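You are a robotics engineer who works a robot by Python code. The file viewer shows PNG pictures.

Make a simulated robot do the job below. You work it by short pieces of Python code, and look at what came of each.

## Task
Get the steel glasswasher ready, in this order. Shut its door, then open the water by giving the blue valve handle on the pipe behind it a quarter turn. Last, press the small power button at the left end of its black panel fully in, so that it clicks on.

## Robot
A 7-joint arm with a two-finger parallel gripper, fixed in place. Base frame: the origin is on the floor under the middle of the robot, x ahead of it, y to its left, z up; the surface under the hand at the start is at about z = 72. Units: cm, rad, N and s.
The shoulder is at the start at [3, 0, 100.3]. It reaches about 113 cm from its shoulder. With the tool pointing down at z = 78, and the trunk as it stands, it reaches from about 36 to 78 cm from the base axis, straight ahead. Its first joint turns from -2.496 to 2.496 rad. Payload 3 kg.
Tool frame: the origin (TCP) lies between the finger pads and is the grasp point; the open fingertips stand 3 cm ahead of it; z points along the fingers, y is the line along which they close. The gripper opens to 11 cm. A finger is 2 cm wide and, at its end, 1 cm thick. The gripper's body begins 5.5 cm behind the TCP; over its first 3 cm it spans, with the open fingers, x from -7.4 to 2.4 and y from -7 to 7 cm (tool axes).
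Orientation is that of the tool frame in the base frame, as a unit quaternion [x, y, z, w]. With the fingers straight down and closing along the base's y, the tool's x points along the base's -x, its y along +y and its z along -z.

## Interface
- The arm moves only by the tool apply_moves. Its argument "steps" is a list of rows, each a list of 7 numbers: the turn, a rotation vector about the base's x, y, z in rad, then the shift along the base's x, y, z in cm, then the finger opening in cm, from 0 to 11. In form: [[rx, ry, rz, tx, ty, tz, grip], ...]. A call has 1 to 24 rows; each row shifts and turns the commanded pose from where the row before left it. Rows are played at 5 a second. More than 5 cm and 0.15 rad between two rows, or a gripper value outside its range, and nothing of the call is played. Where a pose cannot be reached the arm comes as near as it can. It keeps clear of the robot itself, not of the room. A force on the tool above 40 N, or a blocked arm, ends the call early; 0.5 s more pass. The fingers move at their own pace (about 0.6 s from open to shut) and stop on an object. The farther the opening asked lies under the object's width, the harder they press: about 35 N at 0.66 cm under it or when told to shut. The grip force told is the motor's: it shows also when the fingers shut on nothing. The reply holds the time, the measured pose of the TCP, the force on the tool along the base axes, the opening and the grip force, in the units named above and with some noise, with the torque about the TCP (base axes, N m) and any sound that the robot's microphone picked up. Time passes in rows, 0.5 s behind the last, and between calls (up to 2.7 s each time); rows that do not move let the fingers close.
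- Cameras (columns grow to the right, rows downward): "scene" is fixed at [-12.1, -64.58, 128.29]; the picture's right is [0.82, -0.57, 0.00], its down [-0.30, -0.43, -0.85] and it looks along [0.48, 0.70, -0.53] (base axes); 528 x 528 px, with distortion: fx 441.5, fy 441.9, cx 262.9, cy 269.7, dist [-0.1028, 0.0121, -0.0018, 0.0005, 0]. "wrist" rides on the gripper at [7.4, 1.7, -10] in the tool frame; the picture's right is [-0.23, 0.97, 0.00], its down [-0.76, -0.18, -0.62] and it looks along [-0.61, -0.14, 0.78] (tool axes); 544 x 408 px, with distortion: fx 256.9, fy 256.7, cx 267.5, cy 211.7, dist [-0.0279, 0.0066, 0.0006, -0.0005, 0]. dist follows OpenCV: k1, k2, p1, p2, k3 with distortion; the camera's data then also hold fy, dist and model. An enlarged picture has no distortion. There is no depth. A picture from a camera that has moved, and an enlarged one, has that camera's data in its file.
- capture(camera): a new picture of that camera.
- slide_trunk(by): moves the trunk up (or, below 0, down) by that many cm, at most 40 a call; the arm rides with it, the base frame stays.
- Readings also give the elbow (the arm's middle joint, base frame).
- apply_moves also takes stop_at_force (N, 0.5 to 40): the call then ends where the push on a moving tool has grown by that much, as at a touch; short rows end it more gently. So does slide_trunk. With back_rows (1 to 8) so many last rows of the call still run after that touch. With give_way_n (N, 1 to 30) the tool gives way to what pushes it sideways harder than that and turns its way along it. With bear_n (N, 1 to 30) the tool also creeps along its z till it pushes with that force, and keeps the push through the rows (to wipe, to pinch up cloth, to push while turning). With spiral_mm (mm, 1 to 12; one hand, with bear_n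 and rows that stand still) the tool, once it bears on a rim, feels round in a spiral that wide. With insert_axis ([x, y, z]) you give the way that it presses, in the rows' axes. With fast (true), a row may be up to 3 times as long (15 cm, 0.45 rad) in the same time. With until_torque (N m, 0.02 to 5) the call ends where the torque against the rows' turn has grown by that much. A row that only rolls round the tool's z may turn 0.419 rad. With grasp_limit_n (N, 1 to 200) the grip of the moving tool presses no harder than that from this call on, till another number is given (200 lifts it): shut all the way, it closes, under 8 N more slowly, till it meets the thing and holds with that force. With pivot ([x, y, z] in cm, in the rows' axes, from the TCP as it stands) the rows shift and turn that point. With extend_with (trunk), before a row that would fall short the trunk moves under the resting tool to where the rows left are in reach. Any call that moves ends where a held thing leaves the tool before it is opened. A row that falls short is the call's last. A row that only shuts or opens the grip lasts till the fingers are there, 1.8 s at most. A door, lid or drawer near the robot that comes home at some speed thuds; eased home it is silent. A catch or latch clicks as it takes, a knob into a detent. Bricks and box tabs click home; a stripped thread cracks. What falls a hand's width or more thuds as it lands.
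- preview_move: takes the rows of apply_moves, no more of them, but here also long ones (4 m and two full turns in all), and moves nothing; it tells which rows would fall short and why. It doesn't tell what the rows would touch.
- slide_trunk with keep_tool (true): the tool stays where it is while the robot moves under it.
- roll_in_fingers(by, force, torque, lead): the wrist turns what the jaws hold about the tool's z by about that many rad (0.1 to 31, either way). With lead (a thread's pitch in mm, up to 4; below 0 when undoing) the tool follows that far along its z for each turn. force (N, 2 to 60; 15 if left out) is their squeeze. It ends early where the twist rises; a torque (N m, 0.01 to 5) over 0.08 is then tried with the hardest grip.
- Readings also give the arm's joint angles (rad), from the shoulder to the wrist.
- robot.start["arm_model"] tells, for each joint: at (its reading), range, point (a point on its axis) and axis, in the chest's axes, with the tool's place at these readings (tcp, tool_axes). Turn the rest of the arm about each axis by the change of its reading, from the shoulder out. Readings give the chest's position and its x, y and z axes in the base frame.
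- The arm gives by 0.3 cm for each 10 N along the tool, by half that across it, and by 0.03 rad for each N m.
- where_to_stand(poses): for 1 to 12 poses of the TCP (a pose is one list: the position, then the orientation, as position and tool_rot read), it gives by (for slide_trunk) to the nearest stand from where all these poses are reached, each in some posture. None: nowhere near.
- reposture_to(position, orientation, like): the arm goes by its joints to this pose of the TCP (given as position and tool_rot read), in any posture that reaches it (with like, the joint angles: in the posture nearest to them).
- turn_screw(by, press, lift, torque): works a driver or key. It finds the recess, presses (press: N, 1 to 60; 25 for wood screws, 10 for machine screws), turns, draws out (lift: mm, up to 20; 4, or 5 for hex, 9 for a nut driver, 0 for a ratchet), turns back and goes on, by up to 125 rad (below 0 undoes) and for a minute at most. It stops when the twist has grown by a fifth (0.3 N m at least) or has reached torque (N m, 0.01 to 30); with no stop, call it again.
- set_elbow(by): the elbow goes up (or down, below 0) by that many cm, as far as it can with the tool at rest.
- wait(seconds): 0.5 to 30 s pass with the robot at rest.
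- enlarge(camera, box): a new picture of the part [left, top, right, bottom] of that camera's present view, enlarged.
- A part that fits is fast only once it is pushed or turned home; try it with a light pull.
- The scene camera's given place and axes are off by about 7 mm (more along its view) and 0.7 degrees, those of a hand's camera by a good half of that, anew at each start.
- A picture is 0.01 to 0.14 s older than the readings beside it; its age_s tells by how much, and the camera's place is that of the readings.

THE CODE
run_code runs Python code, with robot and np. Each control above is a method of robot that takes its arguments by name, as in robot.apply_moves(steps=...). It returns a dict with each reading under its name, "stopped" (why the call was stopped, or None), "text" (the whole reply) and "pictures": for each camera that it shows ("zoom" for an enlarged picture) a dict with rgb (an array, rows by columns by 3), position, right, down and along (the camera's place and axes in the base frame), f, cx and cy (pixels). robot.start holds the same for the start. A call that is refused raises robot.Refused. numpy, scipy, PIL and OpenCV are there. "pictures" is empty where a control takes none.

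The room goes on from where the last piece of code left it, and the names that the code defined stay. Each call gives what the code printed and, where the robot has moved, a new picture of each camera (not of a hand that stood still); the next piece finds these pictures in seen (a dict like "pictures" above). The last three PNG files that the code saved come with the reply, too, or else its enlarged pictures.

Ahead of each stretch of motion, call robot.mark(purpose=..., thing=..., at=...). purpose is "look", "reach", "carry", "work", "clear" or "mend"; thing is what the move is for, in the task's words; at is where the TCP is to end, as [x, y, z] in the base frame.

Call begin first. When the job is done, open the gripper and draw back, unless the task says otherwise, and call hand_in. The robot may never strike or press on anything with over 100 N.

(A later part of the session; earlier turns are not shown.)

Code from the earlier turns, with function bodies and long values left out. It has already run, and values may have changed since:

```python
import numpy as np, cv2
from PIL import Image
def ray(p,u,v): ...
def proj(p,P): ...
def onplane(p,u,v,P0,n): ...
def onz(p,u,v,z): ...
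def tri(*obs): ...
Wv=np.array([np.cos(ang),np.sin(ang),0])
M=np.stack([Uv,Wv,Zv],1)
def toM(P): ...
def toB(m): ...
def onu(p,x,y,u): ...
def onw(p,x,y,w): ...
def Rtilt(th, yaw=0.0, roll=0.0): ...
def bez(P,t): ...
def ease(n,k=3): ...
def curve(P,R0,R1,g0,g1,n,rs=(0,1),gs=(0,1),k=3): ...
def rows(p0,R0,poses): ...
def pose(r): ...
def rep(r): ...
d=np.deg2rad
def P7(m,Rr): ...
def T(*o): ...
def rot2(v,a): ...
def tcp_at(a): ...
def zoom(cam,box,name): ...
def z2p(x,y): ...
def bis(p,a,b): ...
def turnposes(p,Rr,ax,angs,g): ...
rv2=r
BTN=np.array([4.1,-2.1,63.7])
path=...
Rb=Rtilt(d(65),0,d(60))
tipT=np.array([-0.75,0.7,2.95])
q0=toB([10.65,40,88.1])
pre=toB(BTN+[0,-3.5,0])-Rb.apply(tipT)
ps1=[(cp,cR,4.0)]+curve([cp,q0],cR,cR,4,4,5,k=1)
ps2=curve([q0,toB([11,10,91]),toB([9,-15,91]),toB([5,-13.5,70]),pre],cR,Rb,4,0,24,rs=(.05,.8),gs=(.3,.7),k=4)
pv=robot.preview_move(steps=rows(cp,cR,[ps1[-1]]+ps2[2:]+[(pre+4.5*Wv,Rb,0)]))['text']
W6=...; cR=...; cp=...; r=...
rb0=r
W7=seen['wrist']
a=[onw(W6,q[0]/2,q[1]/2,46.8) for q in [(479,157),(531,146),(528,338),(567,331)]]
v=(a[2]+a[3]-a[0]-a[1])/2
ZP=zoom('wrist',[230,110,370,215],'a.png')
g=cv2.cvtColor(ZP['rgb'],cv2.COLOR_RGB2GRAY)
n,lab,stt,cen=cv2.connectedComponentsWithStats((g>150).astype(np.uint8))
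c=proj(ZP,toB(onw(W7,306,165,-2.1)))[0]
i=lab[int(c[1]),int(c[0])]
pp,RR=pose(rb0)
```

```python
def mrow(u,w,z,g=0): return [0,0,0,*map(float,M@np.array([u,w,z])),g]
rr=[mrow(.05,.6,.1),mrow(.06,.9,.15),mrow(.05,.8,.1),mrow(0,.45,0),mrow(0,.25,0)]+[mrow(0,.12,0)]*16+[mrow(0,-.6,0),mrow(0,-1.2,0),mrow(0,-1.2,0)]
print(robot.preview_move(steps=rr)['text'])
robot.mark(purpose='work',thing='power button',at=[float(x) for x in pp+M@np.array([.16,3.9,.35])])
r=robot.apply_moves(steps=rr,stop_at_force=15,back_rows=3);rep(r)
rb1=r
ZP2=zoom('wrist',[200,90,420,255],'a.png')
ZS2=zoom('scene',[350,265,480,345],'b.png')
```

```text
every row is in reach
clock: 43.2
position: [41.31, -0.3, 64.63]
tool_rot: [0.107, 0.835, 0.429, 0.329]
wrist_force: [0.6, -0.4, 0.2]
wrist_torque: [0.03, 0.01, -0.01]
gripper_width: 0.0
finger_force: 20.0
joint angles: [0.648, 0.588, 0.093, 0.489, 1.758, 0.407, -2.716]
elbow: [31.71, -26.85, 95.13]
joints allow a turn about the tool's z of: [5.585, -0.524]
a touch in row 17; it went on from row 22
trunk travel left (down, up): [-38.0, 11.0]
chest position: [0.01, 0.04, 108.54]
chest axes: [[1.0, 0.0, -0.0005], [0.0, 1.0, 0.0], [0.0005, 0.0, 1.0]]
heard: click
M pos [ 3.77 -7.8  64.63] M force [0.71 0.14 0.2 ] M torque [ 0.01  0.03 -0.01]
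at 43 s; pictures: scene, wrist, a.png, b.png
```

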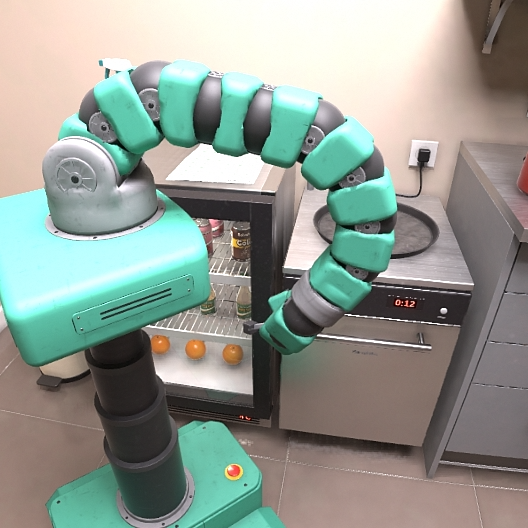

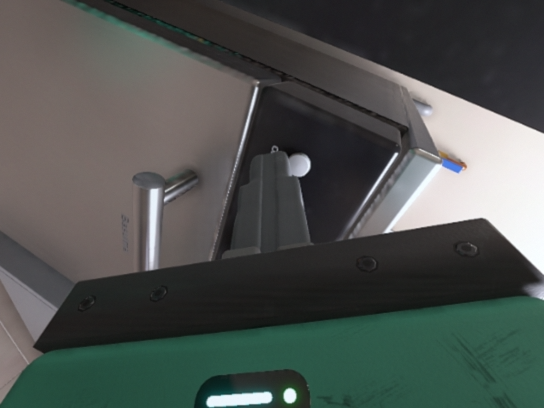

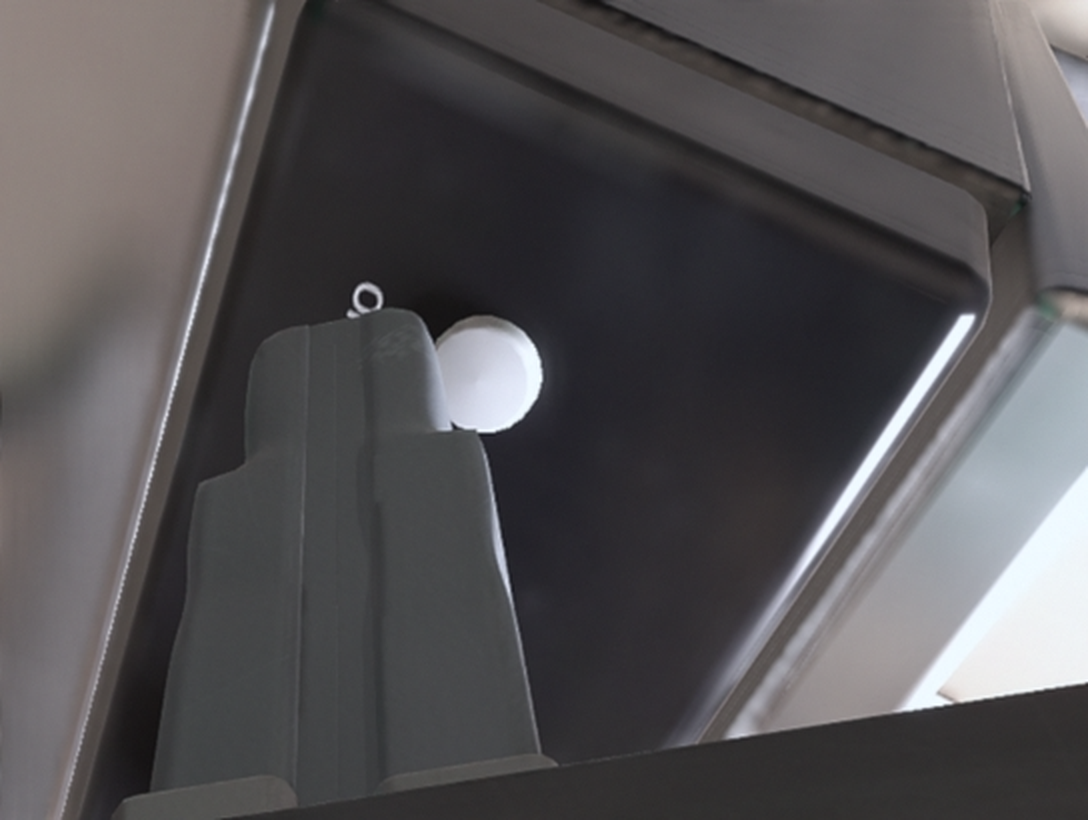

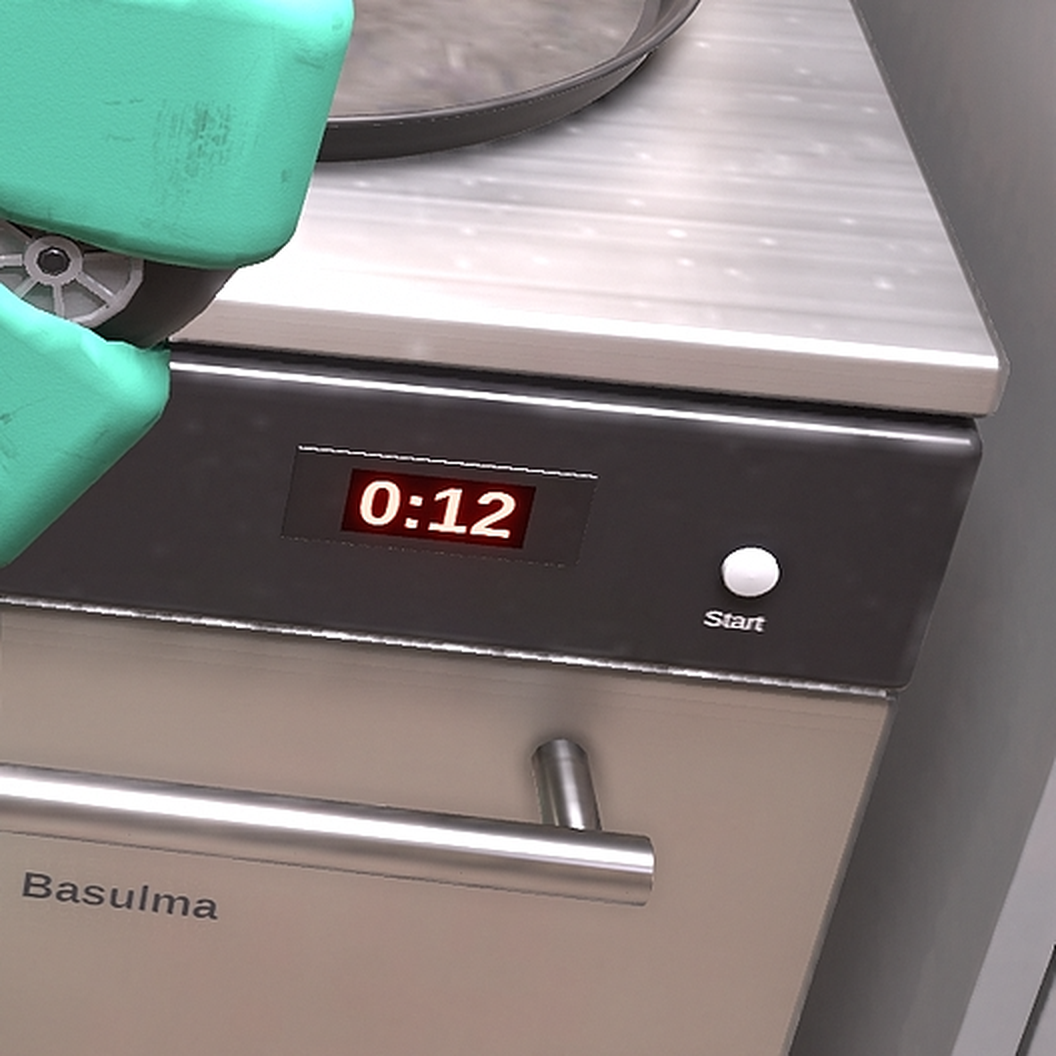

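```python
cp,cR=pose(rb1)
end=toB([15,-27,64.6])
ps=curve([cp,toB([5,-16,64.6]),end],cR,cR,0,11,12,gs=(.2,.9),k=2)
rr=rows(cp,cR,ps)
pv=robot.preview_move(steps=rr)['text'];print(pv)
if pv.startswith('every'):
    robot.mark(purpose='clear',thing='power button',at=[float(x) for x in end])
    r=robot.apply_moves(steps=rr);rep(r)
    zoom('scene',[265,110,485,330],'a.png')
    Wf=robot.capture(camera='wrist')['pictures']['wrist']
    c=proj(Wf,toB([10.5,47,87]))[0];print(c)
    zoom('wrist',[int(c[0]-48),int(c[1]-36),int(c[0]+48),int(c[1]+36)],'b.png')
```

```text
rows 12 max turn 0.000 shift 2.25
every row is in reach
clock: 46.1
position: [36.0, -21.96, 64.55]
tool_rot: [0.105, 0.835, 0.428, 0.329]
wrist_force: [-0.4, 1.0, 0.0]
wrist_torque: [-0.01, -0.01, 0.0]
gripper_width: 10.98
finger_force: 0.1
joint angles: [1.101, 0.576, 0.086, 0.374, 1.117, 0.375, -2.192]
elbow: [19.44, -41.6, 98.36]
joints allow a turn about the tool's z of: [5.061, -1.222]
trunk travel left (down, up): [-38.0, 11.0]
chest position: [0.01, 0.04, 108.54]
chest axes: [[1.0, 0.0, -0.0004], [0.0, 1.0, 0.0], [0.0004, 0.0, 1.0]]
M pos [ 15.2  -26.95  64.55] M force [-0.99  0.43  0.  ] M torque [-0.   -0.01  0.  ]
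[464.16 102.6 ]
at 46 s; pictures: scene, wrist, a.png, b.png
```

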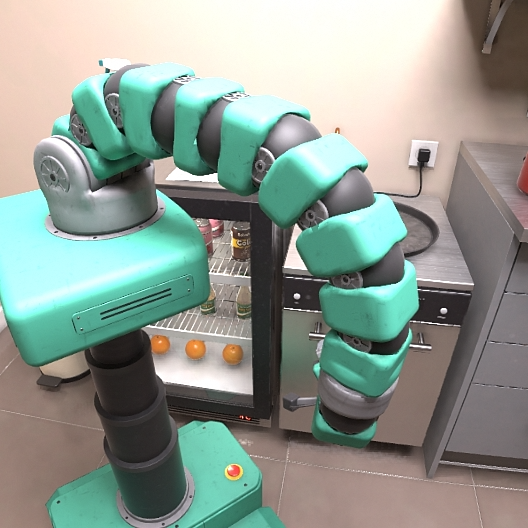

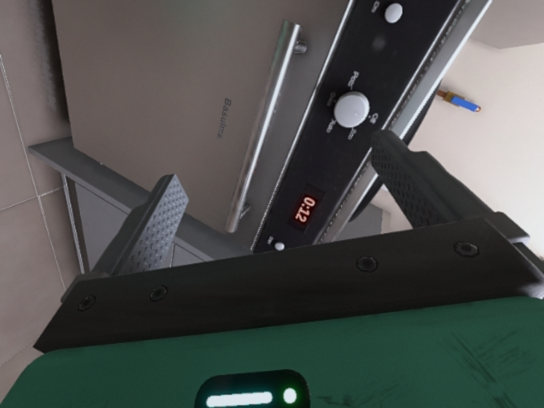

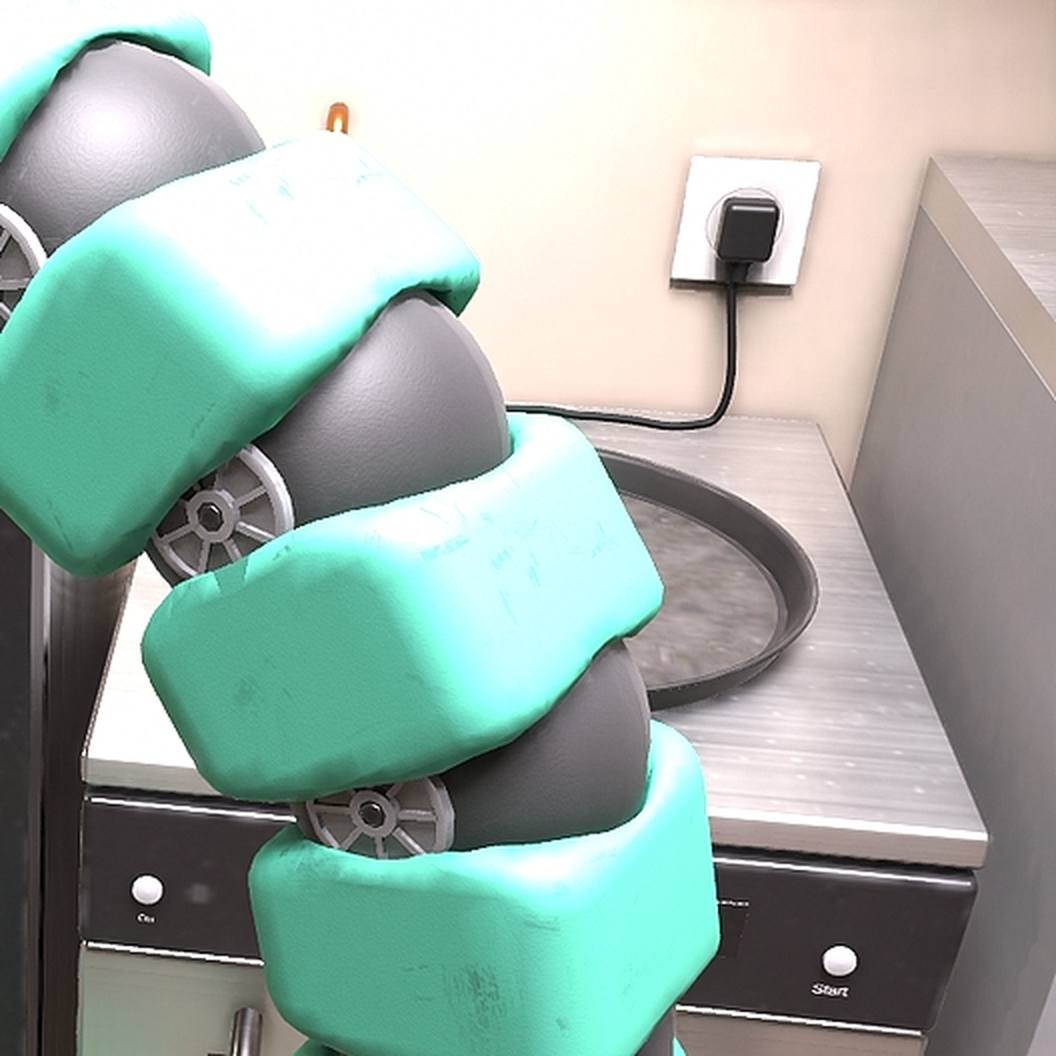

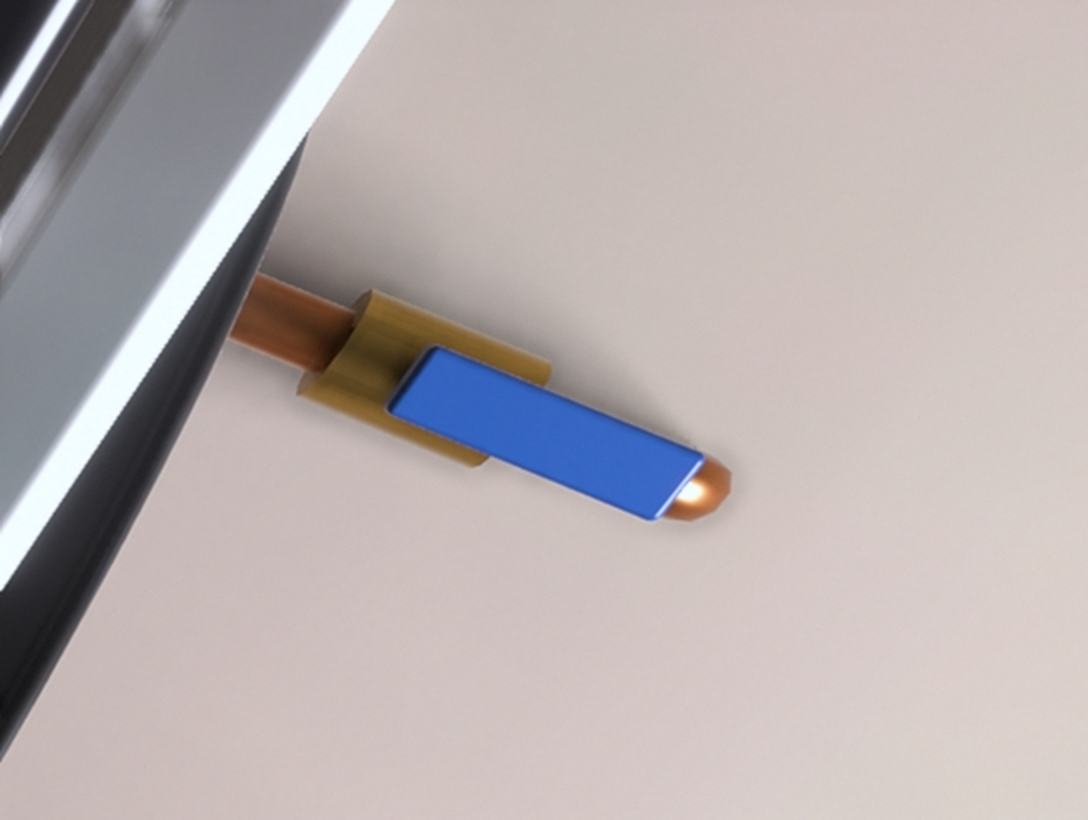

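Request:
hand_in()

```text
Handed in.
```

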